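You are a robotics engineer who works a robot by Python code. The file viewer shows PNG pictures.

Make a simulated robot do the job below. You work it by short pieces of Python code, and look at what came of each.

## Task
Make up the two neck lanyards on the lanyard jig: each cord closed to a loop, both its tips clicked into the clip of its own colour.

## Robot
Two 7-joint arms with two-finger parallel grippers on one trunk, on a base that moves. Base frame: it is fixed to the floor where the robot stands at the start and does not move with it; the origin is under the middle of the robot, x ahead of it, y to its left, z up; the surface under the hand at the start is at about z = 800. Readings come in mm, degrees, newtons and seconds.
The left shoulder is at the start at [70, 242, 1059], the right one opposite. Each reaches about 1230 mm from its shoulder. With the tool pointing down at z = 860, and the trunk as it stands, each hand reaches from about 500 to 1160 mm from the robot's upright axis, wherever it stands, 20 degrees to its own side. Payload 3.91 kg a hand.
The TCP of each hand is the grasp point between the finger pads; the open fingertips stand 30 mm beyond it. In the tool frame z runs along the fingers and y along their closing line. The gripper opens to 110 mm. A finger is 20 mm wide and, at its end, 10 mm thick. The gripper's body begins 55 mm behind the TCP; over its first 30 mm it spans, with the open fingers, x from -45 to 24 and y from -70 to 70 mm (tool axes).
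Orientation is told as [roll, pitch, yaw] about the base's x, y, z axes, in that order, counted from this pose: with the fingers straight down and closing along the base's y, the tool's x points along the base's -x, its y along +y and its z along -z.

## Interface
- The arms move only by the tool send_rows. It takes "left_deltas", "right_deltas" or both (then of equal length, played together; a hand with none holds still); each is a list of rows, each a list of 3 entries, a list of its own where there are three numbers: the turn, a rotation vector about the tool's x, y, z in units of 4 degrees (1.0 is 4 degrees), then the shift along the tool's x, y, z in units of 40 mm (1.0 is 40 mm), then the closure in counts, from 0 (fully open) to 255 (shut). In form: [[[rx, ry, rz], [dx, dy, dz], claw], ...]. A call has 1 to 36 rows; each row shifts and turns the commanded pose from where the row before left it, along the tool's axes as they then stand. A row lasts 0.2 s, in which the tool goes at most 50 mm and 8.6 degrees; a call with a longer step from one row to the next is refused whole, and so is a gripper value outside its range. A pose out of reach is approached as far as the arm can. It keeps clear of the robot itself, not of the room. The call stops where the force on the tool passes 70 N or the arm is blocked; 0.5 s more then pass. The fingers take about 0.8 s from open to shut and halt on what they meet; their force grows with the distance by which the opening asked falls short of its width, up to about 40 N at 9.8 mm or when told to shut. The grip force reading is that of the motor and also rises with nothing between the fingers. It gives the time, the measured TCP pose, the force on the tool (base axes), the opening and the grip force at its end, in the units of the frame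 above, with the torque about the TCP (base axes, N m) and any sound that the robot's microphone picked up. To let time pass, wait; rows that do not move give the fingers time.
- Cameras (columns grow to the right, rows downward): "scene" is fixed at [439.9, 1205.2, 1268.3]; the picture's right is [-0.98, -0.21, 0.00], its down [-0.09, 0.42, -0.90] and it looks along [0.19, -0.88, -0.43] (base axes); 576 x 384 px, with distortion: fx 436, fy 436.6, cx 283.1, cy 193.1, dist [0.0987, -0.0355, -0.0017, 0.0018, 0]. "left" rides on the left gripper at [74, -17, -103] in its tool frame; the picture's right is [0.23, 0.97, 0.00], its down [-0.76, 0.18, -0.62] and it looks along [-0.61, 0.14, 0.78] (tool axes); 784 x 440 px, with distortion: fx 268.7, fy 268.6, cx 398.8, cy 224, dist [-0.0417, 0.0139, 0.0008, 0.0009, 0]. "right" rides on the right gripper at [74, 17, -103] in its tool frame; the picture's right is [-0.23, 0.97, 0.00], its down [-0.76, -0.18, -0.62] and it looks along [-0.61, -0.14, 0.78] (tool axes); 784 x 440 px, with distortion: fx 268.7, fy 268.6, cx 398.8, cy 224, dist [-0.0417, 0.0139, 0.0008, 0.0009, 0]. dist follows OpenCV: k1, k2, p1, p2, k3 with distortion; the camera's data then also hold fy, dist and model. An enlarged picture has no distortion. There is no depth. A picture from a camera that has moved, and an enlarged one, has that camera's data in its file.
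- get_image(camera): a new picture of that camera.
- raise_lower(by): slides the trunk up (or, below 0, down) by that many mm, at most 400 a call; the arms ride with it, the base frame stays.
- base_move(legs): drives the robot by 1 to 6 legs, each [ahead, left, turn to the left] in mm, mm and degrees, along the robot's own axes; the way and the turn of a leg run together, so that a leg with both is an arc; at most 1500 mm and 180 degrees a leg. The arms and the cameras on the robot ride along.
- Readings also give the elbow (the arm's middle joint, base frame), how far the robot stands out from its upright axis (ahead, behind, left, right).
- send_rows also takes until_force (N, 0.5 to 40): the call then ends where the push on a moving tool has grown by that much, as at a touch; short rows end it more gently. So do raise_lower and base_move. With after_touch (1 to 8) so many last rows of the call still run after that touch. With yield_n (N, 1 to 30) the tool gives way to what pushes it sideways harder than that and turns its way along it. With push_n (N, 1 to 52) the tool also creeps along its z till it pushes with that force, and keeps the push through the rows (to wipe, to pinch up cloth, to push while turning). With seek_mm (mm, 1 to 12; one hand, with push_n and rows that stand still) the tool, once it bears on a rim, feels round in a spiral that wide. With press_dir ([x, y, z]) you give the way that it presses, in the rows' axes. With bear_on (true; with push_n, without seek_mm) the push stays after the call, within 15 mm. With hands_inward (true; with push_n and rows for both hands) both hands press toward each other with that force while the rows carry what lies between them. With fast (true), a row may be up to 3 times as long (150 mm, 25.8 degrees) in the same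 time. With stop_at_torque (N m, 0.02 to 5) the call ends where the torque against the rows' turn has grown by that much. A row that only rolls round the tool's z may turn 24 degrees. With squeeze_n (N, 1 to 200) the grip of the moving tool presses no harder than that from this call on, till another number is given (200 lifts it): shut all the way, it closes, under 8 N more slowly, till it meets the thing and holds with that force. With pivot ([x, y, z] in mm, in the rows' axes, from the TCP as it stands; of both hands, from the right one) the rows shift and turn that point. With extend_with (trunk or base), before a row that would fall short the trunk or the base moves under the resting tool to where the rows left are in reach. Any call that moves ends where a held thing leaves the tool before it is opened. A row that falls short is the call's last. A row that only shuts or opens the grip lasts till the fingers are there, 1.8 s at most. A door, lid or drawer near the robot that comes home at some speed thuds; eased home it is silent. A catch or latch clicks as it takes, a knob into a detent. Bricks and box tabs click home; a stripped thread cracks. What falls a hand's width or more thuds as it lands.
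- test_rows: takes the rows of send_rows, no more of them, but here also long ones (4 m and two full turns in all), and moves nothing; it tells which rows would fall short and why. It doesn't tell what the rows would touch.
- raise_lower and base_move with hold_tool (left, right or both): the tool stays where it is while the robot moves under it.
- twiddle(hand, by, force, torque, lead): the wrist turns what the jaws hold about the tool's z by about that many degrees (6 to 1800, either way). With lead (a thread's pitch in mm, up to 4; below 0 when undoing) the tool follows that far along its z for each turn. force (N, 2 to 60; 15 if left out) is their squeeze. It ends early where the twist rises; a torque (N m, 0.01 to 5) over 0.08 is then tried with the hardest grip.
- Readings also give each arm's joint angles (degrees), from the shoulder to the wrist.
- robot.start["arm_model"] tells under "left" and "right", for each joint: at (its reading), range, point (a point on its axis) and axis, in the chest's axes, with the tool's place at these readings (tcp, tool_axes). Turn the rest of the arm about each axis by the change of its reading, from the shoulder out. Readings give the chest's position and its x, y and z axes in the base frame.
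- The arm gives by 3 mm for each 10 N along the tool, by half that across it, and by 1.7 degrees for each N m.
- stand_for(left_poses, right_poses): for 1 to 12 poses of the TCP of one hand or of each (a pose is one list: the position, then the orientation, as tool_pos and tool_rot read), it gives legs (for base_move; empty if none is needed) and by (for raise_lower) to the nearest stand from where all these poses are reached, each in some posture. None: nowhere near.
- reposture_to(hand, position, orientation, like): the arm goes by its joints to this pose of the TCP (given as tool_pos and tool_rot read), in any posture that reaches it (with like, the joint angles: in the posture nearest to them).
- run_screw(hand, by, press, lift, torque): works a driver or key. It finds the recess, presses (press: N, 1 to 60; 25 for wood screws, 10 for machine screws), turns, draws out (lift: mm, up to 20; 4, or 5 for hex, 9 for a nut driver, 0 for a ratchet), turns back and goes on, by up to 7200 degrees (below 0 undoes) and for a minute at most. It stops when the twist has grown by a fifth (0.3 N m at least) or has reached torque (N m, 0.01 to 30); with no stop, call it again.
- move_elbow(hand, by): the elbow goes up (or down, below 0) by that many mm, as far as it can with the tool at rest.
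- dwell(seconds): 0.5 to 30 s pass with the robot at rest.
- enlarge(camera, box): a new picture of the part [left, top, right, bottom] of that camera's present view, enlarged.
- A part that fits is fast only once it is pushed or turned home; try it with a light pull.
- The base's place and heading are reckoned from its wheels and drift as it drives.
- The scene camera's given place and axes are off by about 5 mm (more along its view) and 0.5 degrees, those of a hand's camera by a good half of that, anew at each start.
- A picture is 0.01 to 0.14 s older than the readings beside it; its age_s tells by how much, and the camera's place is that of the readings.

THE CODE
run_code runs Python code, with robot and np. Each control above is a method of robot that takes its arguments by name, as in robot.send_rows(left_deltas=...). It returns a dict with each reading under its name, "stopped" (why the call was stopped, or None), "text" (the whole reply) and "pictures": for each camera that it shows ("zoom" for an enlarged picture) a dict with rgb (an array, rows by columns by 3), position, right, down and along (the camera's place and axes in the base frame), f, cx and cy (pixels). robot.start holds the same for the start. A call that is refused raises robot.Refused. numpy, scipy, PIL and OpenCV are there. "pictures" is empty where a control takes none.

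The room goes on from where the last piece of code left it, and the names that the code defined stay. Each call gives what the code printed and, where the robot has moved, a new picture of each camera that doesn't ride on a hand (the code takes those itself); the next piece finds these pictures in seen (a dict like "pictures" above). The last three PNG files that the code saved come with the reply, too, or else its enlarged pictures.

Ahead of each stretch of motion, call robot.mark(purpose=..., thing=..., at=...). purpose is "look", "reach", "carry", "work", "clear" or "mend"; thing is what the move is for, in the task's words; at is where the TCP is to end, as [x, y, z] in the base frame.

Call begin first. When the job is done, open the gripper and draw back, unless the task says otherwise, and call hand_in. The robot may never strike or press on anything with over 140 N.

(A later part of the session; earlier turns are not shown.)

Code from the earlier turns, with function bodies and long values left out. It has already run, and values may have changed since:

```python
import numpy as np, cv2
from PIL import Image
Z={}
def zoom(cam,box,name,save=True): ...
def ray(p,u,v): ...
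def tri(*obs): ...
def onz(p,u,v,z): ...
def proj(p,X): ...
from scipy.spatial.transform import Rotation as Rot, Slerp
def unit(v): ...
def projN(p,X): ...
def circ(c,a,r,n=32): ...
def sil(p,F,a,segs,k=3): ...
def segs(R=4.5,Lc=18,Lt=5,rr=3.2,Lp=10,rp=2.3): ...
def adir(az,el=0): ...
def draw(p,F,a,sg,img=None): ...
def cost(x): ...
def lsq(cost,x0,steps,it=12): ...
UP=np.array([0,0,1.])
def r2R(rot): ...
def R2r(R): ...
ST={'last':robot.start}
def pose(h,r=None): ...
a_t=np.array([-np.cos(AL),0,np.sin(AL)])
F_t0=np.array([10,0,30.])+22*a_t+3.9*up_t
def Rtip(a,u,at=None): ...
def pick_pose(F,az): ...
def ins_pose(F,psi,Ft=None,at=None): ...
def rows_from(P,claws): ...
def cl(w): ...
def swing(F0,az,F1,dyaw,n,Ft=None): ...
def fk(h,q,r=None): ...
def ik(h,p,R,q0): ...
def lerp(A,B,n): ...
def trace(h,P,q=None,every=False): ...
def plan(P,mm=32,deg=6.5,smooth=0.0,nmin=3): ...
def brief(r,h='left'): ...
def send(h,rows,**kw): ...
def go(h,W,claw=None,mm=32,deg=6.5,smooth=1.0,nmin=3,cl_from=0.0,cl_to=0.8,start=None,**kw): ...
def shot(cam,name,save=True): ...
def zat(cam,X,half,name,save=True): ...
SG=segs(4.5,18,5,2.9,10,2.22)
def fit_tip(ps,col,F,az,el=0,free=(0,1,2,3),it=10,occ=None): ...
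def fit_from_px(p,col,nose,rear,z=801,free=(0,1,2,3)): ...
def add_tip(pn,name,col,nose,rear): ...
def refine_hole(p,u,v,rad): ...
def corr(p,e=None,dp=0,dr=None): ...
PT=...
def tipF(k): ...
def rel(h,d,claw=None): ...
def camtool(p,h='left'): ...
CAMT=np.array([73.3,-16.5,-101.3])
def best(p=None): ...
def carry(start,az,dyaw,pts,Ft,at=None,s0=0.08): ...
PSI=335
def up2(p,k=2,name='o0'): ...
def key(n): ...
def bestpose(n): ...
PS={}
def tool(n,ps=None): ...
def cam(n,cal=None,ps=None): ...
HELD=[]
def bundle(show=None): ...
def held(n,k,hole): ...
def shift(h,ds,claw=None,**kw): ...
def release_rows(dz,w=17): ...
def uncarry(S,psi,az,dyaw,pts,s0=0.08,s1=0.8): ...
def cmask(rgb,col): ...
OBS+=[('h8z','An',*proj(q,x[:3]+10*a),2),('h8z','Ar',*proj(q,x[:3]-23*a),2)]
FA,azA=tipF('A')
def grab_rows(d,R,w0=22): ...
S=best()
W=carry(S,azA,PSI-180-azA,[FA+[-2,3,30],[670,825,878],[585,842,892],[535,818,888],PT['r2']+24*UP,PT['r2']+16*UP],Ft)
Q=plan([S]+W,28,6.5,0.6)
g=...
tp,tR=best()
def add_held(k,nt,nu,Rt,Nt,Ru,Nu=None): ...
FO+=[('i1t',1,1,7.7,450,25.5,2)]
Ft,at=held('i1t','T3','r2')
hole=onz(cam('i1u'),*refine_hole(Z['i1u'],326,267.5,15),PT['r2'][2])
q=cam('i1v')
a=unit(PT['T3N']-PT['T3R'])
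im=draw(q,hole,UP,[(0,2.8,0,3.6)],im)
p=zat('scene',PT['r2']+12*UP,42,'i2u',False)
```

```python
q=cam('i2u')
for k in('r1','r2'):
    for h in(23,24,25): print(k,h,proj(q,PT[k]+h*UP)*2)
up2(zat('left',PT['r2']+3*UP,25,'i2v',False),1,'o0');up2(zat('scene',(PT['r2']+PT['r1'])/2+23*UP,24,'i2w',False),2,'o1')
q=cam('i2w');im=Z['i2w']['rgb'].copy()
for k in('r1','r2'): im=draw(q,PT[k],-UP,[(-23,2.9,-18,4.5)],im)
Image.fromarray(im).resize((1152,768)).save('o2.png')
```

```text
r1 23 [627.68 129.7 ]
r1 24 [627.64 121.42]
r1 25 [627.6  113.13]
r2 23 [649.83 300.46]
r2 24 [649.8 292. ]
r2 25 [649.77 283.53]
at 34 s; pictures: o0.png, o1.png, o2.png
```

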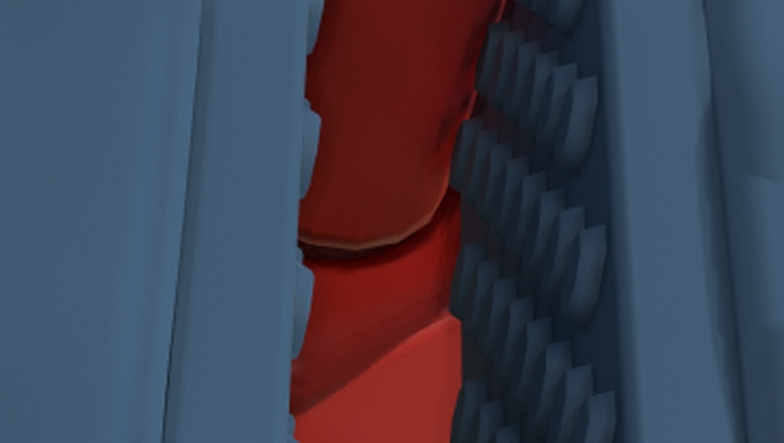

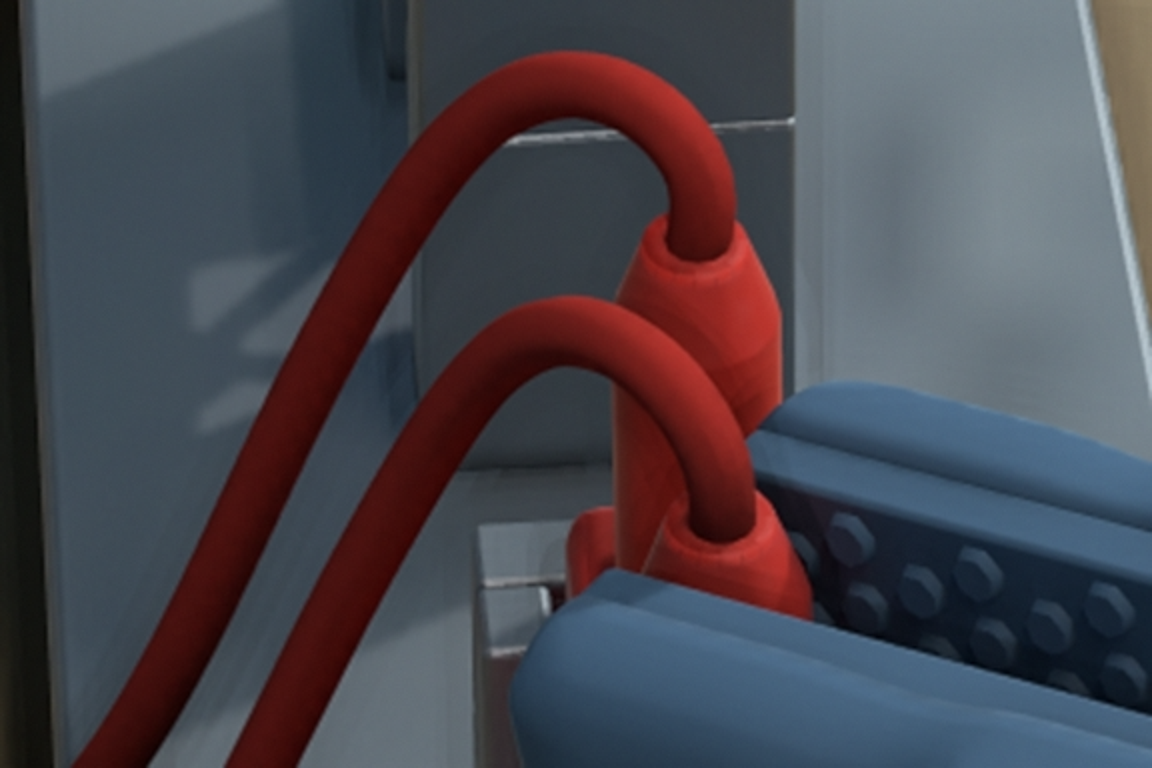

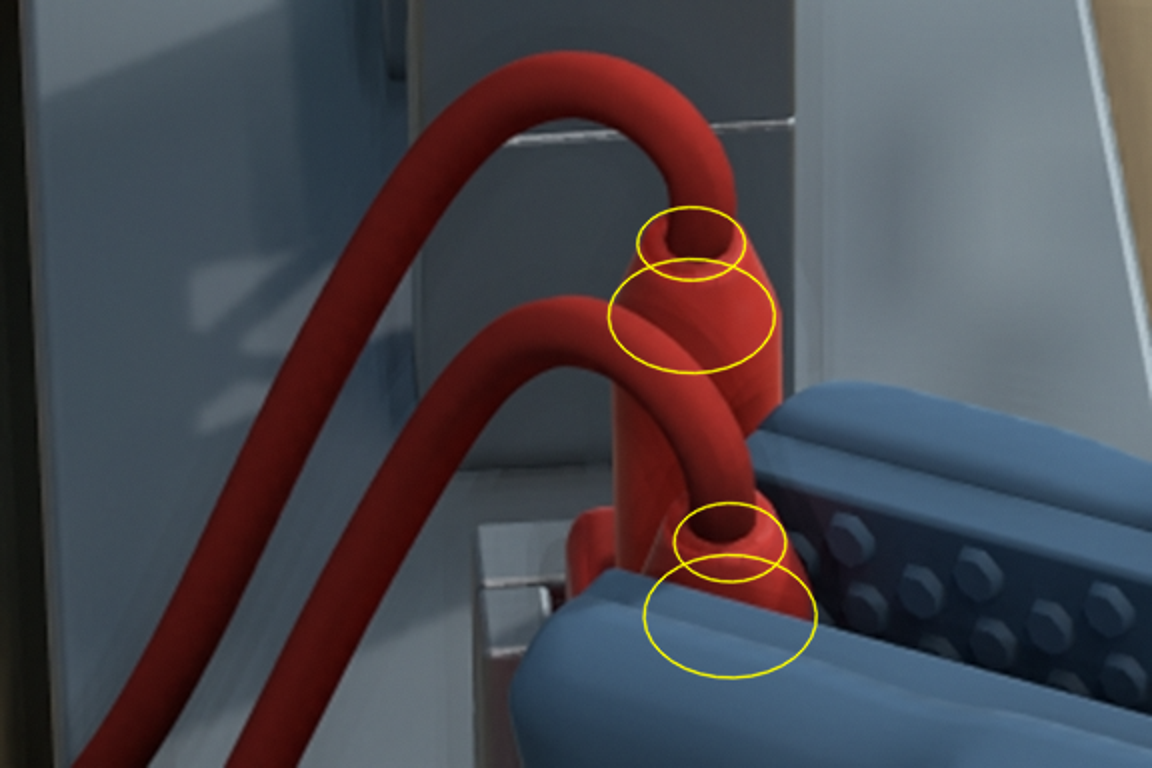

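```python
robot.mark(purpose='work',thing='second red cord tip into red clip',at=(best()[0]+[0,0,-1]).tolist())
r=shift('left',[[-0.3,-0.35,-1.0],[0,0,-1.0],[0,0,-0.6],[0,0,0],[0,0,0]])
print(best()[0])
shot('left','i3',False);shot('scene','s',False)
up2(zat('left',PT['r2']+3*UP,25,'i3v',False),1,'o0');zat('scene',(PT['r2']+PT['r1'])/2+23*UP,24,'i3w',False)
q=cam('i3w');im=Z['i3w']['rgb'].copy()
for k in('r1','r2'): im=draw(q,PT[k],-UP,[(-23,2.9,-18,4.5)],im)
Image.fromarray(im).resize((1152,768)).save('o2.png')
```

```text
t 35.5 stopped None pos [501.8, 803.2, 878.5] rot [-0.2, 75.4, 154.7] F [-0.8, -1.0, 12.6] M [-0.17, -0.29, -0.01] w 7.7 gf 40.2 q [-37.0, 50.6, 57.8, 104.1, 119.0, -55.9, 124.6] elbow [-103.2, 678.9, 790.7]
   > left joints allow a turn about the tool's z of: [300.0, -60.0]
[500.78 804.86 877.93]
at 36 s; pictures: scene, o0.png, o2.png
```

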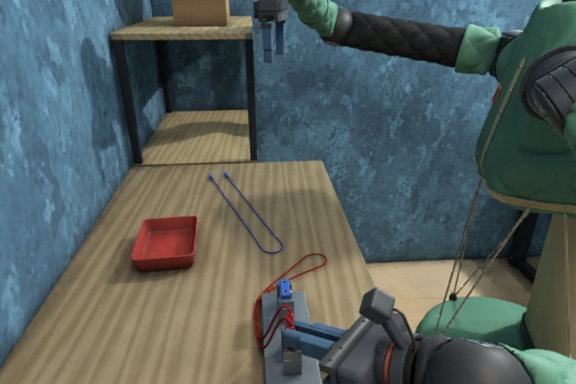

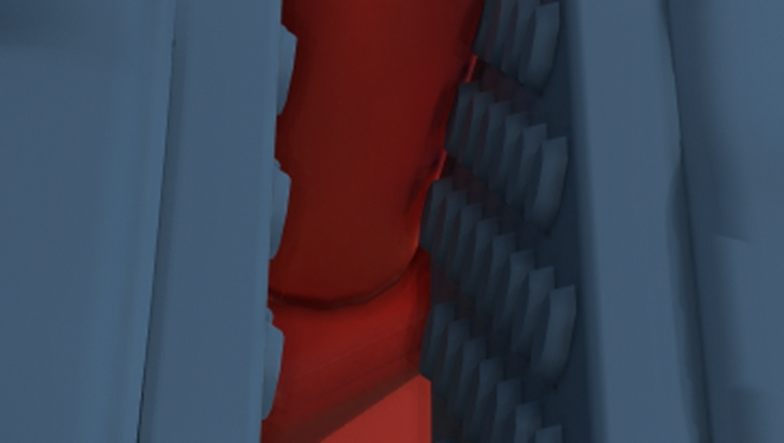

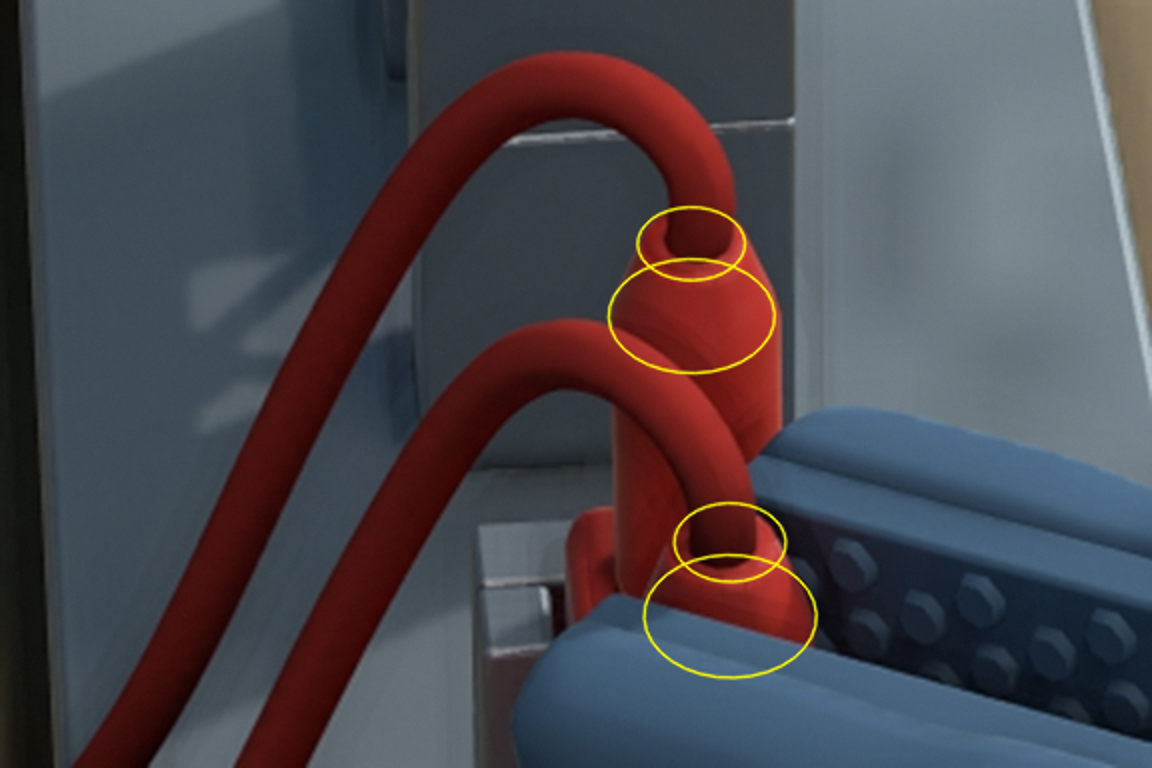

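```python
robot.mark(purpose='work',thing='second red cord tip, light pull',at=(best()[0]+[0,0,2]).tolist())
r=shift('left',[[0,0,2.4],[0,0,2.2],[0,0,1.6],[0,0,0],[0,0,0]])
print(best()[0])
shot('left','i4',False);shot('scene','s',False)
up2(zat('left',PT['r2']+3*UP,25,'i4v',False),1,'o0');zat('scene',(PT['r2']+PT['r1'])/2+23*UP,24,'i4w',False)
q=cam('i4w');im=Z['i4w']['rgb'].copy()
for k in('r1','r2'): im=draw(q,PT[k],-UP,[(-23,2.9,-18,4.5)],im)
Image.fromarray(im).resize((1152,768)).save('o2.png')
zat('left',[845,190,803],45,'i4b')
```

```text
t 36.6 stopped None pos [501.6, 804.6, 880.0] rot [0.5, 74.6, 155.3] F [0.1, -2.1, -0.9] M [-0.06, 0.03, -0.04] w 7.7 gf 40.1 q [-37.5, 50.9, 58.2, 104.4, 118.6, -56.0, 125.4] elbow [-108.2, 682.4, 793.4]
   > left joints allow a turn about the tool's z of: [300.0, -60.0]
[501.58 805.67 879.52]
at 37 s; pictures: scene, o0.png, o2.png, i4b.png
```

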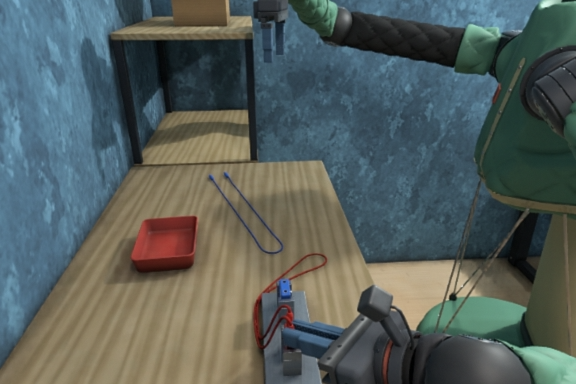

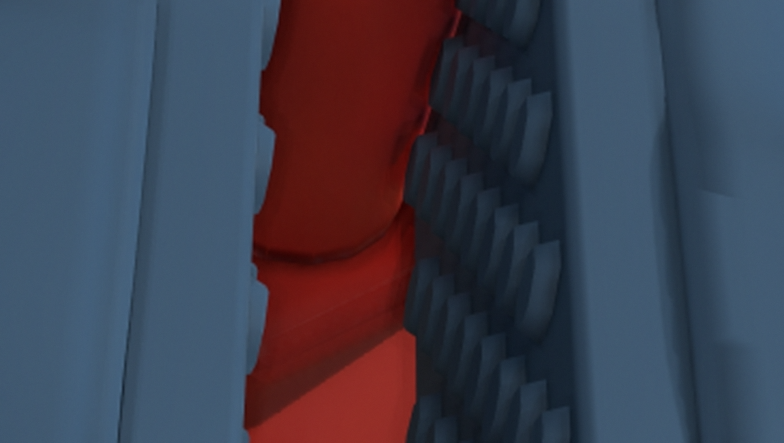

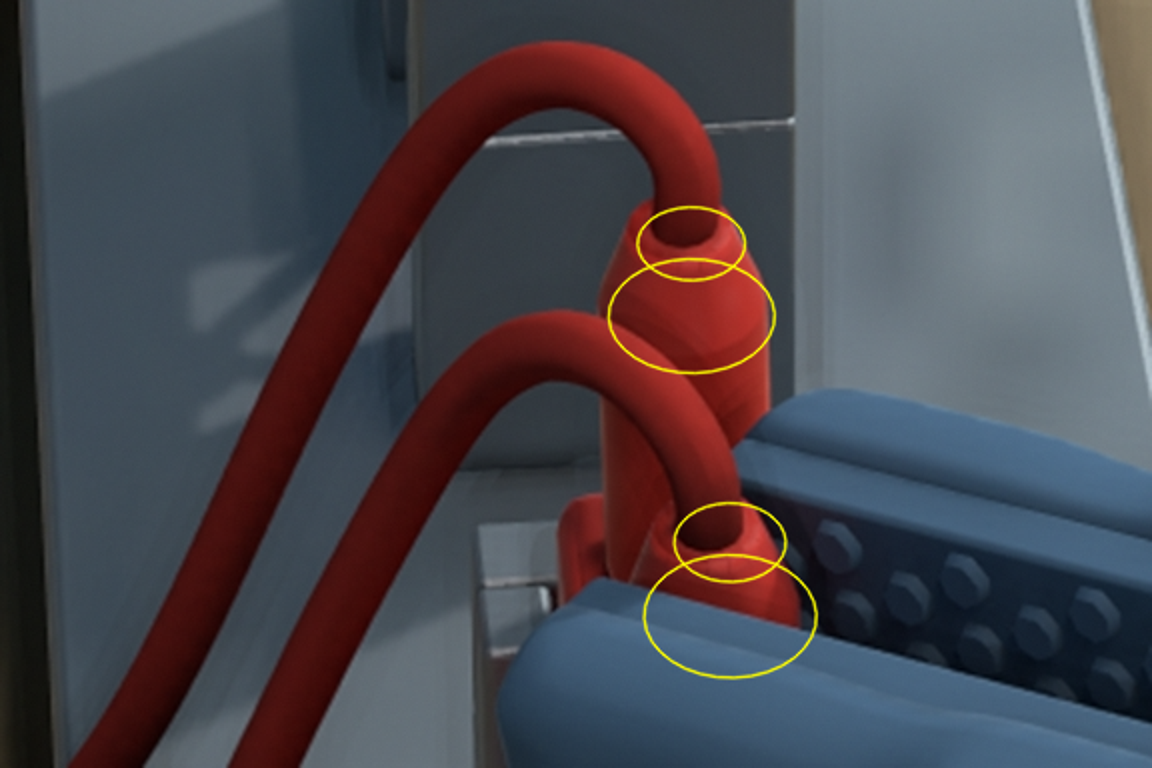

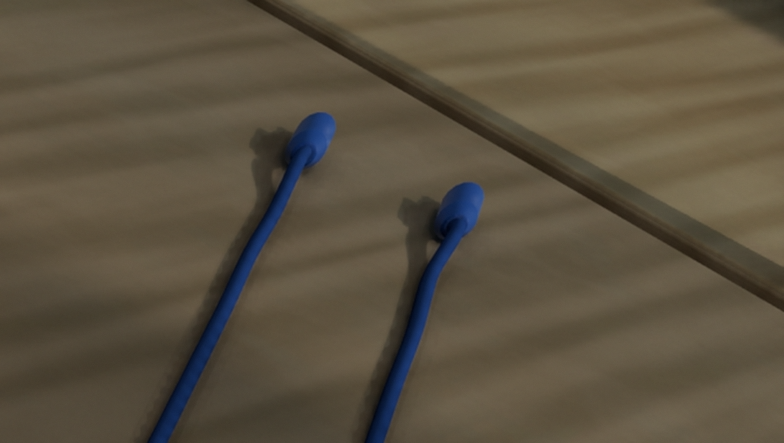

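```python
zat('scene',[845,190,803],24,'sCD',False);z0=PT['An'][2]
Z['r_blue']['cam']='right'
BT={}
for k,n_,r_ in(('C',(215,258),(316,160)),('D',(327,358),(428,267))):
    x,c=fit_from_px(Z['r_blue'],'blue',n_,r_,z0,free=(0,1,3));print(k,'right',x,c);az=x[3]
    BT[k]=x
    for n in('sCD','i4b'):
        q=cam(n)
        # start from the colour blob nearest to the guess
        m=cv2.erode((cmask(q['rgb'],'blue')>.5).astype(np.uint8),np.ones((25,25),np.uint8));N,lab,st,cen=cv2.connectedComponentsWithStats(m)
        cen=cen[1:][np.argsort(-st[1:,4])[:2]];cen=cen[np.argsort(cen[:,0])];uv=cen[1 if k=='C' else 0]
        F=onz(q,*uv,z0)+10*adir(az);y,c=fit_tip([q],'blue',F,az,free=(0,1));print('  ',n,y,c);BT[k+n]=y
    a=tri(*[(cam(n),*proj(cam(n),BT[k+n][:3])) for n in('sCD','i4b')]);print('   tri',a)
r=ST['last'];print(r['right_tool_pos'],r['chest position'],r['robot x, y, heading'],r['trunk travel left (down, up)'])
```

```text
C right [835.67 173.57 803.91 -54.12   0.  ] 21.44323204243608
   sCD [832.52 178.91 803.91 -54.12   0.  ] 142.58596201883816
   i4b [833.47 174.09 803.91 -54.12   0.  ] 240.2633799469759
   tri (array([832.29, 177.54, 804.08]), [0.94, 0.94])
D right [869.17 197.57 803.91 -54.02   0.  ] 19.47610062391879
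   sCD [866.03 203.03 803.91 -54.02   0.  ] 137.5267954862421
   i4b [867.02 198.33 803.91 -54.02   0.  ] 215.73039064585214
   tri (array([866.12, 201.03, 803.85]), [0.98, 0.98])
[702.8, 124.9, 1129.6] [8.3, 4.6, 1056.5] [-3.1, 1.9, 0.1] [-504.0, 436.0]
at 37 s; pictures: 150_zoom.png
```

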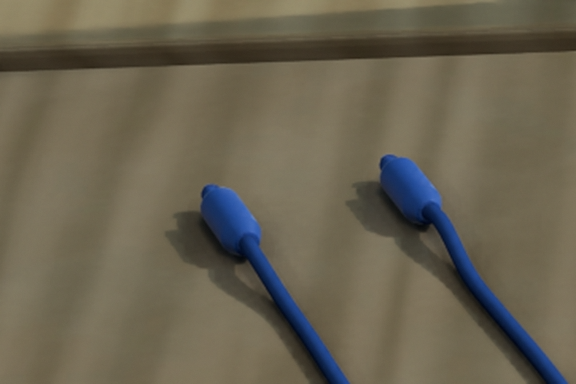

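```python
FC=np.array([833.3,176,803.9]);FD=np.array([867,200,803.9]);azC=azD=-54.1
def segd(a,b,c,d):
    t=np.linspace(0,1,30)[:,None];return np.linalg.norm((a+(b-a)*t)[:,None]-(c+(d-c)*t)[None],axis=2).min()
def report(Q,q=None,rp=None,step=3):
    q=ST['last']['left_joint angles'] if q is None else q;rp=np.array(ST['last']['right_tool_pos']) if rp is None else rp
    for i,(p,R) in enumerate(Q):
        q0=np.array(q);q,e=ik('left',p,R,q);pts=fk('left',q)[2]
        g=min(segd(pts[3],pts[5],rp+[0,60,-30],rp+[0,60,150]),segd(pts[5],p,rp+[0,60,-30],rp+[0,60,150]))
        if i%step==0 or i==len(Q)-1: print(i,(p+R@F_t0).round(),q.round(),round(e,1),'elb',pts[3].round(),'wr',pts[5].round(),'cam',(p+R@CAMT).round(),'gapR',round(g))
    return q
S=best();F0=S[0]+S[1]@F_t0
def reachpath(S,pts,y0,y1,pitch,yaw):
    pts=np.array([S[0]+S[1]@F_t0]+list(pts));d=np.r_[0,np.cumsum(np.linalg.norm(np.diff(pts,axis=0),axis=1))];d/=d[-1];W=[]
    for t in np.unique(np.r_[np.linspace(0,1,31)[1:],d[1:]]):
        F=np.array([np.interp(t,d,pts[:,k]) for k in range(3)])
        s=1-np.clip((t-pitch[0])/(pitch[1]-pitch[0]),0,1);y=y0+(y1-y0)*np.clip((t-yaw[0])/(yaw[1]-yaw[0]),0,1)
        R=Rtip(adir(y,-90*s),adir(y,90-90*s));W.append((F-R@F_t0,R))
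    return W
W=reachpath(S,[F0-22*adir(PSI)+6*UP,[505,800,925],[590,720,945],[740,420,900],FC+50*UP-25*adir(azC),FC+12*UP],PSI-180,azC,(0.04,0.6),(0.04,0.9))
Q=plan([S]+W,36,7.5,0.7);print(len(Q));qC=report(Q)
print(robot.test_rows(left_deltas=rows_from(Q,[cl(22)]*40)[:36])['text'])
```

```text
38
0 [526. 794. 859.] [-37.  51.  57. 103. 119. -56. 125.] 0.0 elb [-102.  684.  794.] wr [336. 884. 930.] cam [438. 854. 977.] gapR 689
3 [506. 801. 901.] [-39.  55.  62. 100. 122. -67. 124.] 0.0 elb [-93. 706. 830.] wr [334. 912. 989.] cam [ 434.  867. 1028.] gapR 690
6 [534. 773. 932.] [-41.  68.  61.  95. 125. -81. 118.] 0.0 elb [-30. 755. 912.] wr [ 420.  914. 1061.] cam [ 505.  835. 1075.] gapR 646
9 [579. 731. 942.] [-42.  80.  55.  92. 127. -89. 109.] 0.0 elb [ 47. 780. 998.] wr [ 527.  871. 1107.] cam [ 582.  769. 1097.] gapR 587
12 [611. 678. 939.] [-44.  91.  51.  93. 124. -93.  98.] 0.0 elb [ 111.  783. 1066.] wr [ 607.  789. 1131.] cam [ 627.  680. 1097.] gapR 525
15 [639. 623. 930.] [-46.  99.  49.  97. 117. -93.  88.] 0.0 elb [ 165.  772. 1116.] wr [ 658.  688. 1142.] cam [ 645.  587. 1085.] gapR 463
18 [666. 567. 922.] [-47. 105.  49. 103. 109. -90.  79.] 0.0 elb [ 209.  757. 1152.] wr [ 679.  585. 1143.] cam [ 643.  505. 1067.] gapR 393
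21 [694. 511. 914.] [-48. 109.  49. 110.  98. -83.  70.] 0.0 elb [ 240.  743. 1175.] wr [ 674.  496. 1134.] cam [ 629.  443. 1042.] gapR 313
24 [723. 455. 905.] [-50. 112.  49. 115.  89. -74.  61.] 0.0 elb [ 262.  732. 1186.] wr [ 658.  434. 1117.] cam [ 617.  404. 1013.] gapR 253
27 [752. 387. 893.] [-54. 118.  50. 114.  92. -66.  43.] 0.0 elb [ 307.  708. 1203.] wr [ 683.  392. 1104.] cam [ 634.  380. 1000.] gapR 208
30 [776. 317. 879.] [-57. 124.  51. 111.  98. -61.  22.] 0.0 elb [ 356.  675. 1214.] wr [ 714.  348. 1090.] cam [664. 355. 985.] gapR 164
33 [801. 247. 864.] [-61. 131.  53. 106. 105. -57.  -1.] 0.0 elb [ 410.  631. 1221.] wr [ 755.  299. 1076.] cam [711. 325. 971.] gapR 128
36 [829. 182. 826.] [-64. 139.  51. 101. 108. -52.  -4.] 0.0 elb [ 467.  571. 1226.] wr [ 789.  238. 1037.] cam [747. 267. 933.] gapR 110
37 [833. 176. 816.] [-64. 141.  50. 100. 108. -50.  -4.] 0.0 elb [ 474.  563. 1225.] wr [ 793.  232. 1027.] cam [751. 261. 922.] gapR 112
every row is in reach
at 37 s; pictures: scene
```

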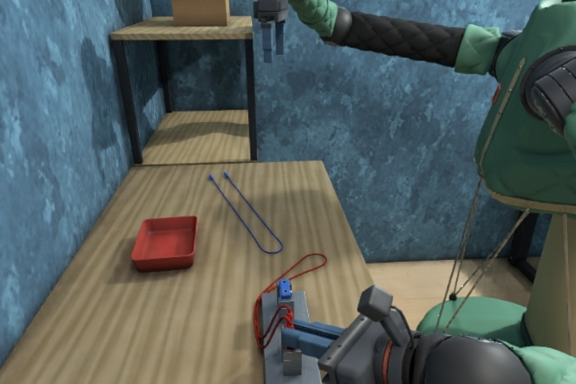

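```python
def carry2(start,az,y1,pts,Ft,pitch,yaw,at=None):
    pts=np.array([start[0]+start[1]@Ft]+list(pts));d=np.r_[0,np.cumsum(np.linalg.norm(np.diff(pts,axis=0),axis=1))];d/=d[-1];W=[]
    for t in np.unique(np.r_[np.linspace(0,1,31)[1:],d[1:]]):
        F=np.array([np.interp(t,d,pts[:,k]) for k in range(3)])
        s=np.clip((t-pitch[0])/(pitch[1]-pitch[0]),0,1);y=az+(y1-az)*np.clip((t-yaw[0])/(yaw[1]-yaw[0]),0,1)
        R=Rtip(adir(y,-90*s),adir(y,90-90*s),at);W.append((F-R@Ft,R))
    return W
PSB=55
Sc=pick_pose(FC,azC)
Wc=carry2(Sc,azC,PSB-180,[FC+[-8,10,25],[740,280,865],[650,470,895],[630,640,897],[620,720,893],PT['b2']+[10,3,25],PT['b2']+16*UP],F_t0,(0.2,0.85),(0.1,0.8))
Qc=plan([Sc]+Wc,30,6.5,0.7);print(len(Qc));report(Qc,qC,step=2)
Qa=[Q[0]]+Q[4::4]+[Sc]+Qc[2::2]+[Qc[-1],ins_pose(PT['b2'],PSB),ins_pose(PT['b1'],PSB)];print(len(Qa))
print(robot.test_rows(left_deltas=rows_from(Qa,[cl(22)]*40))['text'])
```

```text
29
0 [833. 176. 804.] [-65. 141.  49. 100. 108. -49.  -4.] 0.0 elb [ 477.  559. 1224.] wr [ 793.  232. 1015.] cam [751. 261. 910.] gapR 117
2 [822. 189. 826.] [-64. 138.  51. 102. 107. -52.  -4.] 0.0 elb [ 460.  580. 1224.] wr [ 782.  245. 1038.] cam [740. 274. 933.] gapR 112
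4 [787. 229. 845.] [-62. 132.  53. 107. 106. -56.  -8.] 0.0 elb [ 418.  627. 1215.] wr [ 749.  287. 1056.] cam [709. 318. 952.] gapR 120
6 [750. 269. 861.] [-61. 126.  54. 110. 106. -61. -18.] 0.0 elb [ 377.  664. 1203.] wr [ 723.  326. 1074.] cam [687. 366. 971.] gapR 145
8 [725. 312. 870.] [-59. 124.  54. 111. 104. -72. -25.] 0.0 elb [ 363.  673. 1207.] wr [ 716.  338. 1091.] cam [680. 397. 997.] gapR 154
10 [703. 358. 877.] [-57. 123.  53. 112. 100. -81. -32.] 0.0 elb [ 350.  680. 1211.] wr [ 705.  346. 1099.] cam [ 674.  424. 1019.] gapR 161
12 [682. 403. 884.] [-55. 121.  51. 115.  93. -89. -38.] 0.0 elb [ 332.  690. 1213.] wr [ 684.  352. 1101.] cam [ 663.  447. 1036.] gapR 168
14 [660. 448. 892.] [-52. 118.  49. 119.  83. -95. -44.] 0.0 elb [ 308.  705. 1210.] wr [ 653.  361. 1096.] cam [ 645.  467. 1049.] gapR 183
16 [647. 497. 895.] [-50. 115.  45. 122.  71. -99. -51.] 0.0 elb [ 279.  722. 1200.] wr [ 621.  377. 1081.] cam [ 628.  490. 1053.] gapR 209
18 [641. 547. 896.] [ -47.  110.   40.  125.   56. -100.  -59.] 0.0 elb [ 243.  741. 1180.] wr [ 590.  403. 1057.] cam [ 613.  517. 1050.] gapR 249
20 [635. 597. 896.] [-44. 103.  35. 128.  39. -99. -68.] 0.0 elb [ 192.  764. 1140.] wr [ 555.  438. 1029.] cam [ 591.  547. 1041.] gapR 302
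22 [629. 648. 896.] [-41.  93.  32. 129.  20. -94. -79.] 0.0 elb [ 124.  781. 1071.] wr [518. 482. 995.] cam [ 566.  583. 1027.] gapR 365
24 [621. 704. 894.] [-41.  84.  32. 128.   6. -88. -86.] 0.0 elb [  69.  782. 1007.] wr [500. 532. 964.] cam [ 547.  627. 1011.] gapR 424
26 [579. 709. 887.] [-42.  75.  35. 131.   2. -88. -92.] 0.0 elb [ 16. 771. 951.] wr [458. 536. 956.] cam [ 504.  631. 1004.] gapR 451
28 [553. 702. 876.] [-43.  72.  36. 134.  -0. -88. -94.] 0.0 elb [-10. 762. 928.] wr [432. 529. 945.] cam [479. 624. 993.] gapR 464
28
every row is in reach
at 37 s; pictures: scene
```

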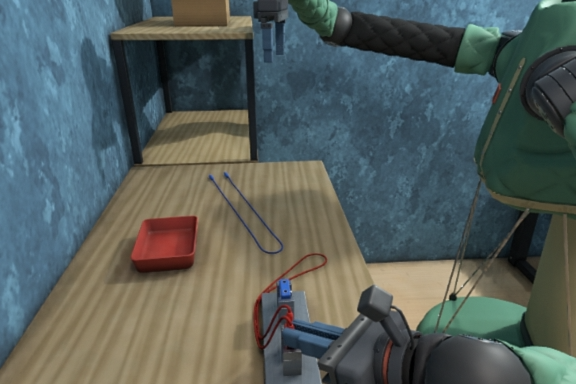

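```python
robot.mark(purpose='clear',thing='second red cord tip',at=(best()[0]-1.2*UP).tolist())
send('left',release_rows(-1.2,16))
S=best();F0=S[0]+S[1]@F_t0
W=reachpath(S,[F0-22*adir(PSI)+6*UP,[505,800,928],[590,720,948],[740,420,900],FC+50*UP-25*adir(azC),FC+12*UP],PSI-180,azC,(0.04,0.6),(0.04,0.9))
Q=plan([S]+W,40,8.0,0.7);print(len(Q))
robot.mark(purpose='reach',thing='blue cord tip',at=W[-1][0].tolist())
go('left',W,claw=cl(24),mm=40,deg=8.0,smooth=0.7,start=S,cl_from=0.3)
shot('left','j1',False);shot('scene','s',False)
zat('left',(FC+FD)/2-10*adir(azC),90,'j1z');zat('scene',FC-10*adir(azC),24,'j1s');zat('scene',PT['r1']+12*UP,42,'j1u');
```

```text
t 37.8 stopped None pos [502.7, 803.8, 879.1] rot [0.5, 74.8, 155.5] F [-0.5, 0.1, -0.9] M [-0.01, -0.03, -0.01] w 15.8 gf 0.0 q [-37.4, 50.7, 58.1, 104.4, 118.5, -55.6, 125.4] elbow [-104.5, 679.9, 791.3]
   > left joints allow a turn about the tool's z of: [300.0, -60.0]
36
t 45.3 stopped None pos [820.1, 190.6, 841.7] rot [0.3, -14.8, -54.3] F [-0.3, -0.6, 0.0] M [0.01, -0.01, 0.0] w 23.8 gf 0.1 q [-63.6, 140.1, 50.7, 102.3, 106.2, -50.8, -2.2] elbow [469.8, 568.4, 1230.4]
   > left joints allow a turn about the tool's z of: [170.0, -180.0]
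  rows 35 err [-1.41 -1.69 -1.87] [ 0.33 -0.12 -0.12]
at 45 s; pictures: scene, j1z.png, j1s.png, j1u.png
```

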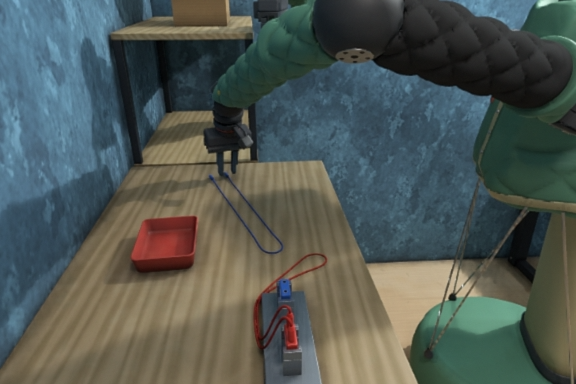

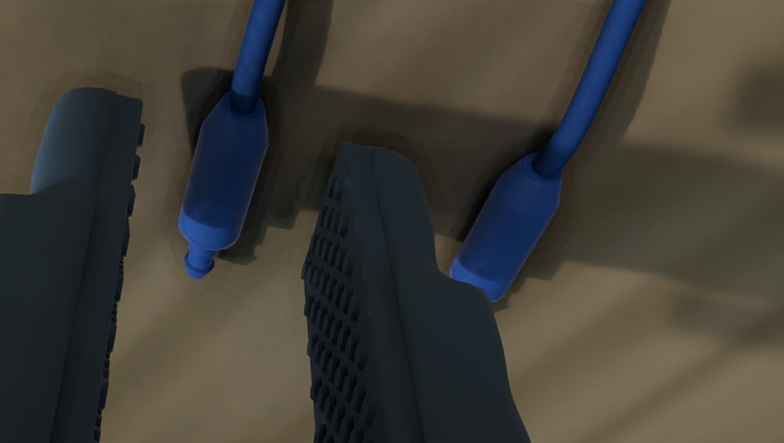

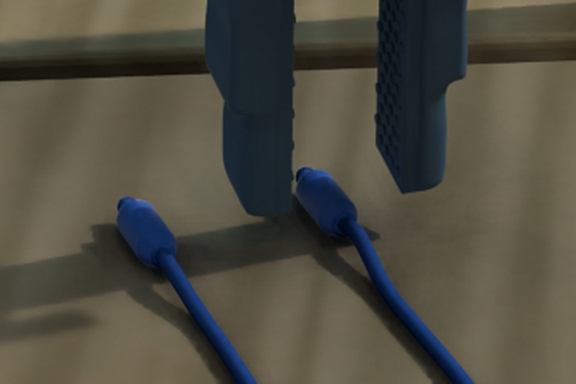

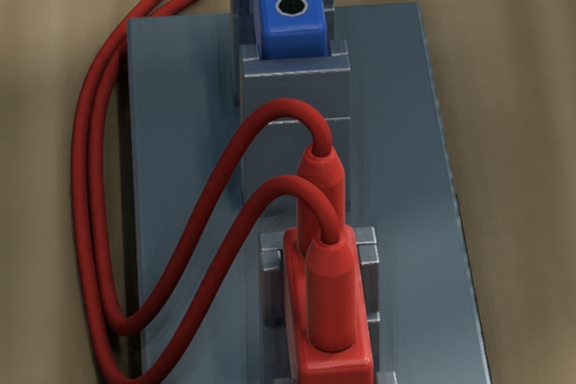

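```python
def cmask(rgb,col):
    f=rgb.astype(float)
    if col=='red': return np.clip(((f[...,0]-f[...,1])/(f[...,0]+f[...,1]+12)-0.2)/0.16,0,1)
    return np.clip(((f[...,2]-f[...,1])/(f[...,2]+f[...,1]+12)-0.06)/0.15,0,1)
q=cam('j1z');x,c=fit_from_px(q,'blue',(196,272),(245,102),z0);print(x,c);a=adir(x[3])
im=draw(q,x[:3],a,SG)
OBS+=[('j1z','Cn',*proj(q,x[:3]+10*a),1.5),('j1z','Cr',*proj(q,x[:3]-23*a),1.5)]
y,c=fit_tip([q],'blue',x[:3]+FD-FC,x[3],free=(0,1));print(y,c);Image.fromarray(draw(q,y[:3],a,SG,im)).save('o0.png')
for k in 'CD':
    for n in('sCD','i4b'):
        F=BT[k+n][:3];OBS+=[(n,k+'n',*proj(cam(n),F+10*a),2.5),(n,k+'r',*proj(cam(n),F-23*a),2.5)]
OBS+=[('j1z','Dr',*proj(q,y[:3]-23*a),2)]
PT.update(Cn=FC+10*a,Cr=FC-23*a,Dn=FD+10*a,Dr=FD-23*a)
FO+=[('j1z',1,-1,23.8,142,98,2),('j1z',1,1,23.8,342,142.5,2),('j1z',-1,1,23.8,303,273,3),('j1s',1,-1,23.8,403,193,2)]
bundle(['Cn','Cr','Dn','Dr']);FC,azC=tipF('C');FD,azD=tipF('D');tp,tR=tool('j1z');T=pick_pose(FC,azC);print(azC,azD,tp,PS[key('j1z')],T[0]-tp,Rot.from_matrix(T[1]@tR.T).as_rotvec(degrees=True))
```

```text
[834.91 171.27 802.84 -54.32   0.  ] 96.42957424041143
[868.5  196.09 802.84 -54.32   0.  ] 1081.9965323888787
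cost 27.1 n 233 cal {'left': array([ 1.24,  3.22, -1.38, -0.45,  0.  ,  0.26]), 'scene': array([-1.93,  1.67, -1.74,  0.22, -0.37,  0.44])} finger [-0.12  0.9  -0.25]
  Cn [840.14 164.08 803.94]
  Cr [820.95 190.8  803.93]
  Dn [873.7  188.68 803.99]
  Dr [854.41 215.46 803.95]
  res ('h1z', -1, 1) [ 0.96 -2.08]
-54.31622470486406 -54.22681948966302 [820.14 191.38 841.77] [ 0.05  0.22  0.05  0.   -0.    0.  ] [  2.47  -2.89 -10.17] [-0.34  0.11 -0.11]
at 45 s; pictures: o0.png
```

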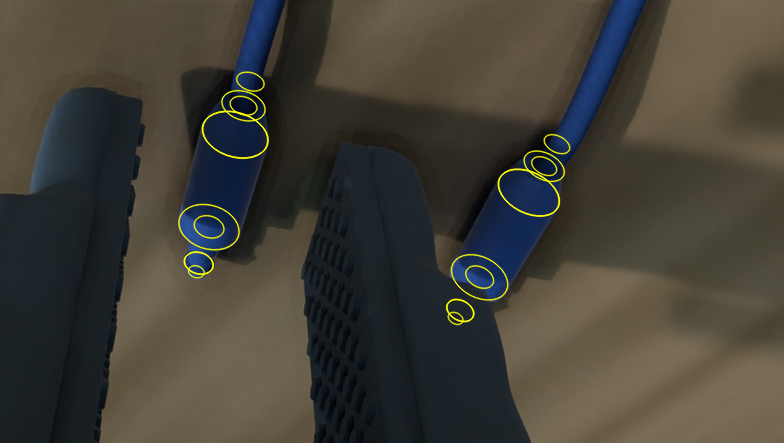

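```python
d=T[0]-tp-0.5*adir(azC)-0.2*UP
robot.mark(purpose='reach',thing='blue cord tip',at=(tp+d).tolist())
send('left',grab_rows(d,best()[1],23))
shot('left','j2',False);shot('scene','s',False)
up2(zat('left',FC-10*adir(azC),60,'j2z',False),2,'o0');zat('scene',FC-10*adir(azC),24,'j2s');print(best()[0])
```

```text
t 47.1 stopped None pos [822.7, 187.4, 831.5] rot [0.0, -14.7, -54.1] F [0.0, -0.3, -0.3] M [-0.01, 0.01, 0.0] w 7.5 gf 39.7 q [-64.5, 140.6, 50.7, 101.7, 106.2, -50.1, -2.3] elbow [472.0, 563.8, 1225.1]
   > left joints allow a turn about the tool's z of: [170.0, -180.0]
[822.1  189.37 831.94]
at 47 s; pictures: scene, o0.png, j2s.png
```

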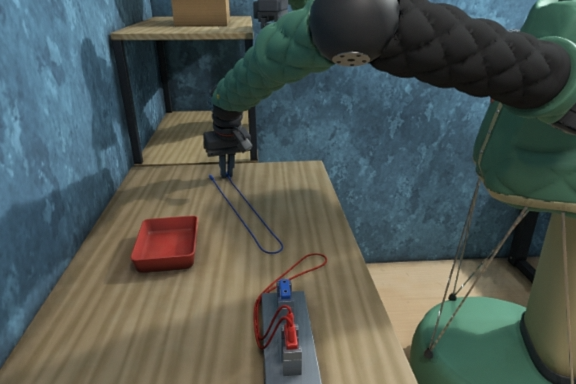

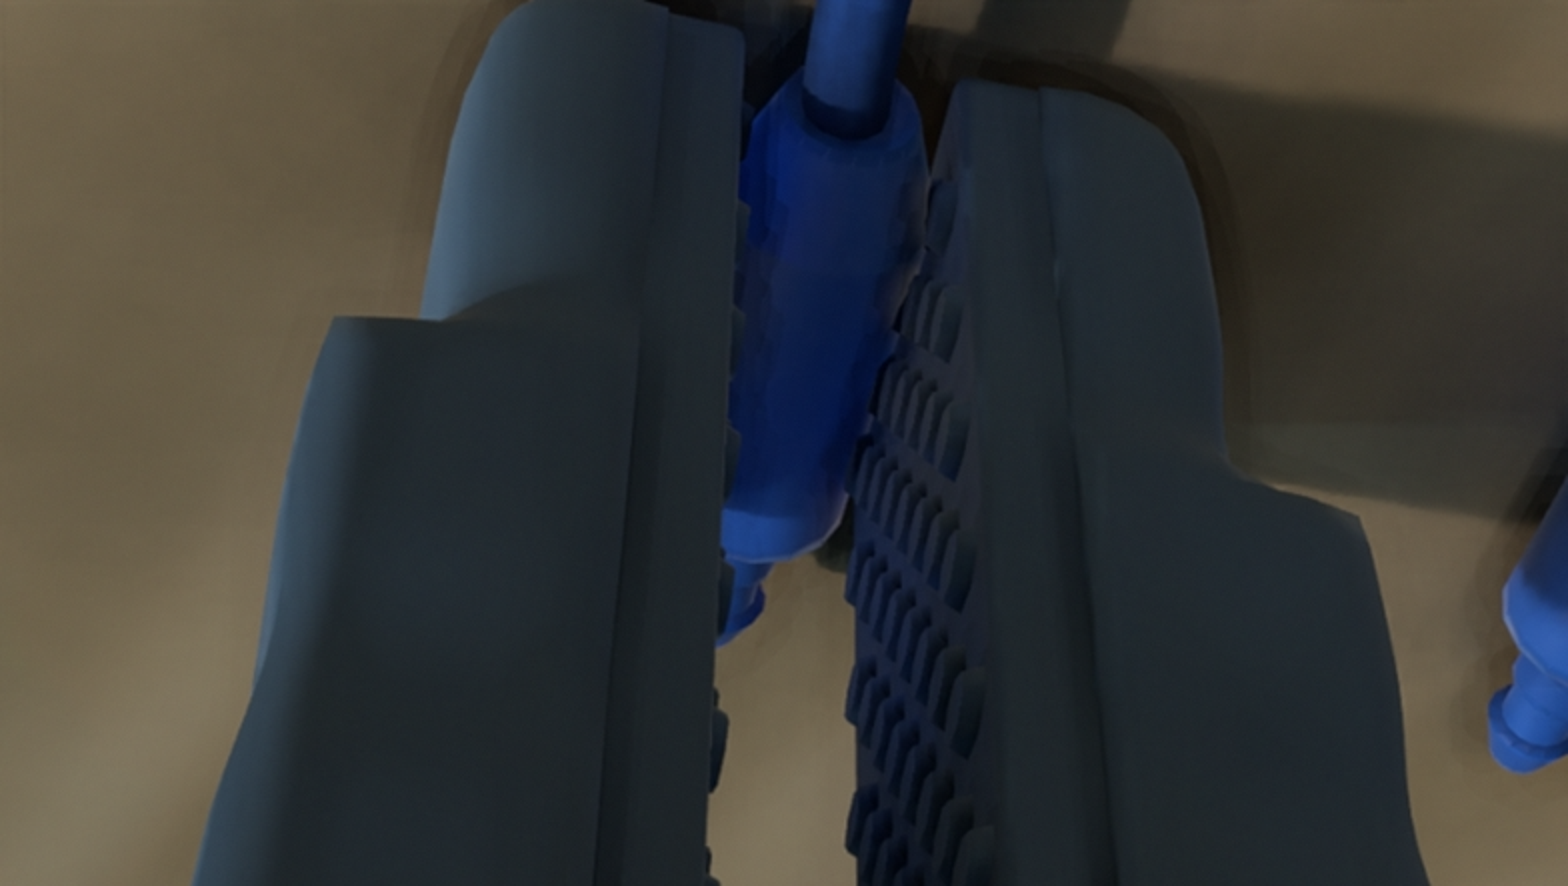

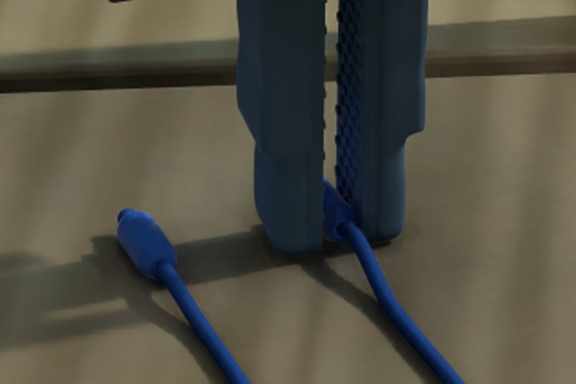

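```python
S=best();Ft=np.array([-12.6,0.2,31.2])
W=carry2(S,azC,PSB-180,[FC+[-6,9,25],[765,275,865],[685,480,895],[645,640,897],[622,722,893],PT['b2']+[10,3,25],PT['b2']+16*UP],Ft,(0.24,0.85),(0.05,0.6))
Q=plan([S]+W,30,6.5,0.7);print(len(Q));report(Q,step=3)
t=robot.test_rows(left_deltas=rows_from(Q,[255]*40));print(t['text'])
if t['text'].startswith('every row'):
    robot.mark(purpose='carry',thing='blue cord tip',at=W[-1][0].tolist())
    go('left',W,claw=255,mm=30,smooth=0.7,start=S)
    shot('left','k1');shot('scene','s',False)
    up2(zat('left',PT['b2']+20*UP,60,'k1t',False),2,'o0');up2(zat('scene',PT['b2']+16*UP,36,'k1u',False),2,'o1')
    tp,tR=best();print(tp,tp+tR@Ft,PT['b2'])
    for n in('k1t','k1u'): print(n,proj(cam(n),tp+tR@(Ft+10*a_t)),proj(cam(n),tp+tR@(Ft-23*a_t)),proj(cam(n),PT['b2']),proj(cam(n),PT['b1']))
```

```text
29
0 [834. 173. 804.] [-65. 141.  50. 101. 108. -49.  -4.] 0.0 elb [ 481.  558. 1224.] wr [ 794.  229. 1016.] cam [752. 258. 911.] gapR 115
3 [810. 208. 838.] [-64. 135.  53. 104. 108. -54. -11.] 0.0 elb [ 444.  603. 1219.] wr [ 774.  267. 1050.] cam [736. 300. 945.] gapR 120
6 [764. 279. 864.] [-63. 125.  56. 107. 110. -62. -33.] 0.0 elb [ 382.  665. 1196.] wr [ 747.  345. 1075.] cam [719. 388. 971.] gapR 167
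9 [737. 346. 875.] [-61. 122.  56. 107. 104. -75. -46.] 0.0 elb [ 357.  682. 1194.] wr [ 736.  371. 1095.] cam [ 719.  439. 1003.] gapR 189
12 [713. 408. 884.] [-59. 119.  56. 111.  92. -85. -55.] 0.0 elb [ 332.  698. 1194.] wr [ 707.  378. 1104.] cam [ 708.  469. 1031.] gapR 194
15 [689. 470. 893.] [-56. 114.  54. 118.  76. -90. -66.] 0.0 elb [ 288.  724. 1180.] wr [ 655.  394. 1099.] cam [ 682.  496. 1050.] gapR 214
18 [671. 538. 895.] [-53. 105.  50. 124.  56. -91. -76.] 0.0 elb [ 223.  755. 1142.] wr [ 595.  428. 1073.] cam [ 645.  530. 1052.] gapR 267
21 [649. 624. 897.] [-53.  95.  46. 128.  30. -92. -80.] 0.0 elb [ 151.  776. 1088.] wr [ 544.  473. 1021.] cam [ 596.  576. 1038.] gapR 338
24 [625. 708. 894.] [-54.  85.  44. 127.   7. -87. -84.] 0.0 elb [  73.  782. 1028.] wr [504. 536. 965.] cam [ 551.  631. 1012.] gapR 425
27 [561. 705. 882.] [-54.  76.  45. 133.   2. -87. -89.] 0.0 elb [  2. 772. 978.] wr [440. 532. 951.] cam [487. 627. 999.] gapR 460
28 [553. 702. 876.] [-55.  75.  44. 134.   1. -87. -88.] 0.0 elb [ -6. 770. 973.] wr [432. 529. 945.] cam [479. 624. 993.] gapR 464
every row is in reach
t 53.1 stopped None pos [540.9, 679.0, 894.7] rot [1.1, 75.3, -123.6] F [0.1, -0.6, -0.5] M [-0.01, 0.03, 0.0] w 7.5 gf 40.2 q [-0.3, 113.7, -30.6, 134.9, 10.7, -84.7, -51.4] elbow [103.6, 743.2, 1259.4]
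   > left joints allow a turn about the tool's z of: [160.0, -240.0]
  rows 28 err [ 3.36 -0.59 -1.4 ] [ 0.09 -0.4   0.34]
[540.15 678.72 894.03] [555.77 700.69 873.88] [553.12 701.49 859.86]
k1t [366.36 297.12] [441.57  40.72] [330.79 324.93] [505.34 477.3 ]
k1u [317.21 244.32] [316.73  96.13] [330.88 266.54] [321.22 189.82]
at 53 s; pictures: scene, k1.png, o0.png, o1.png
```

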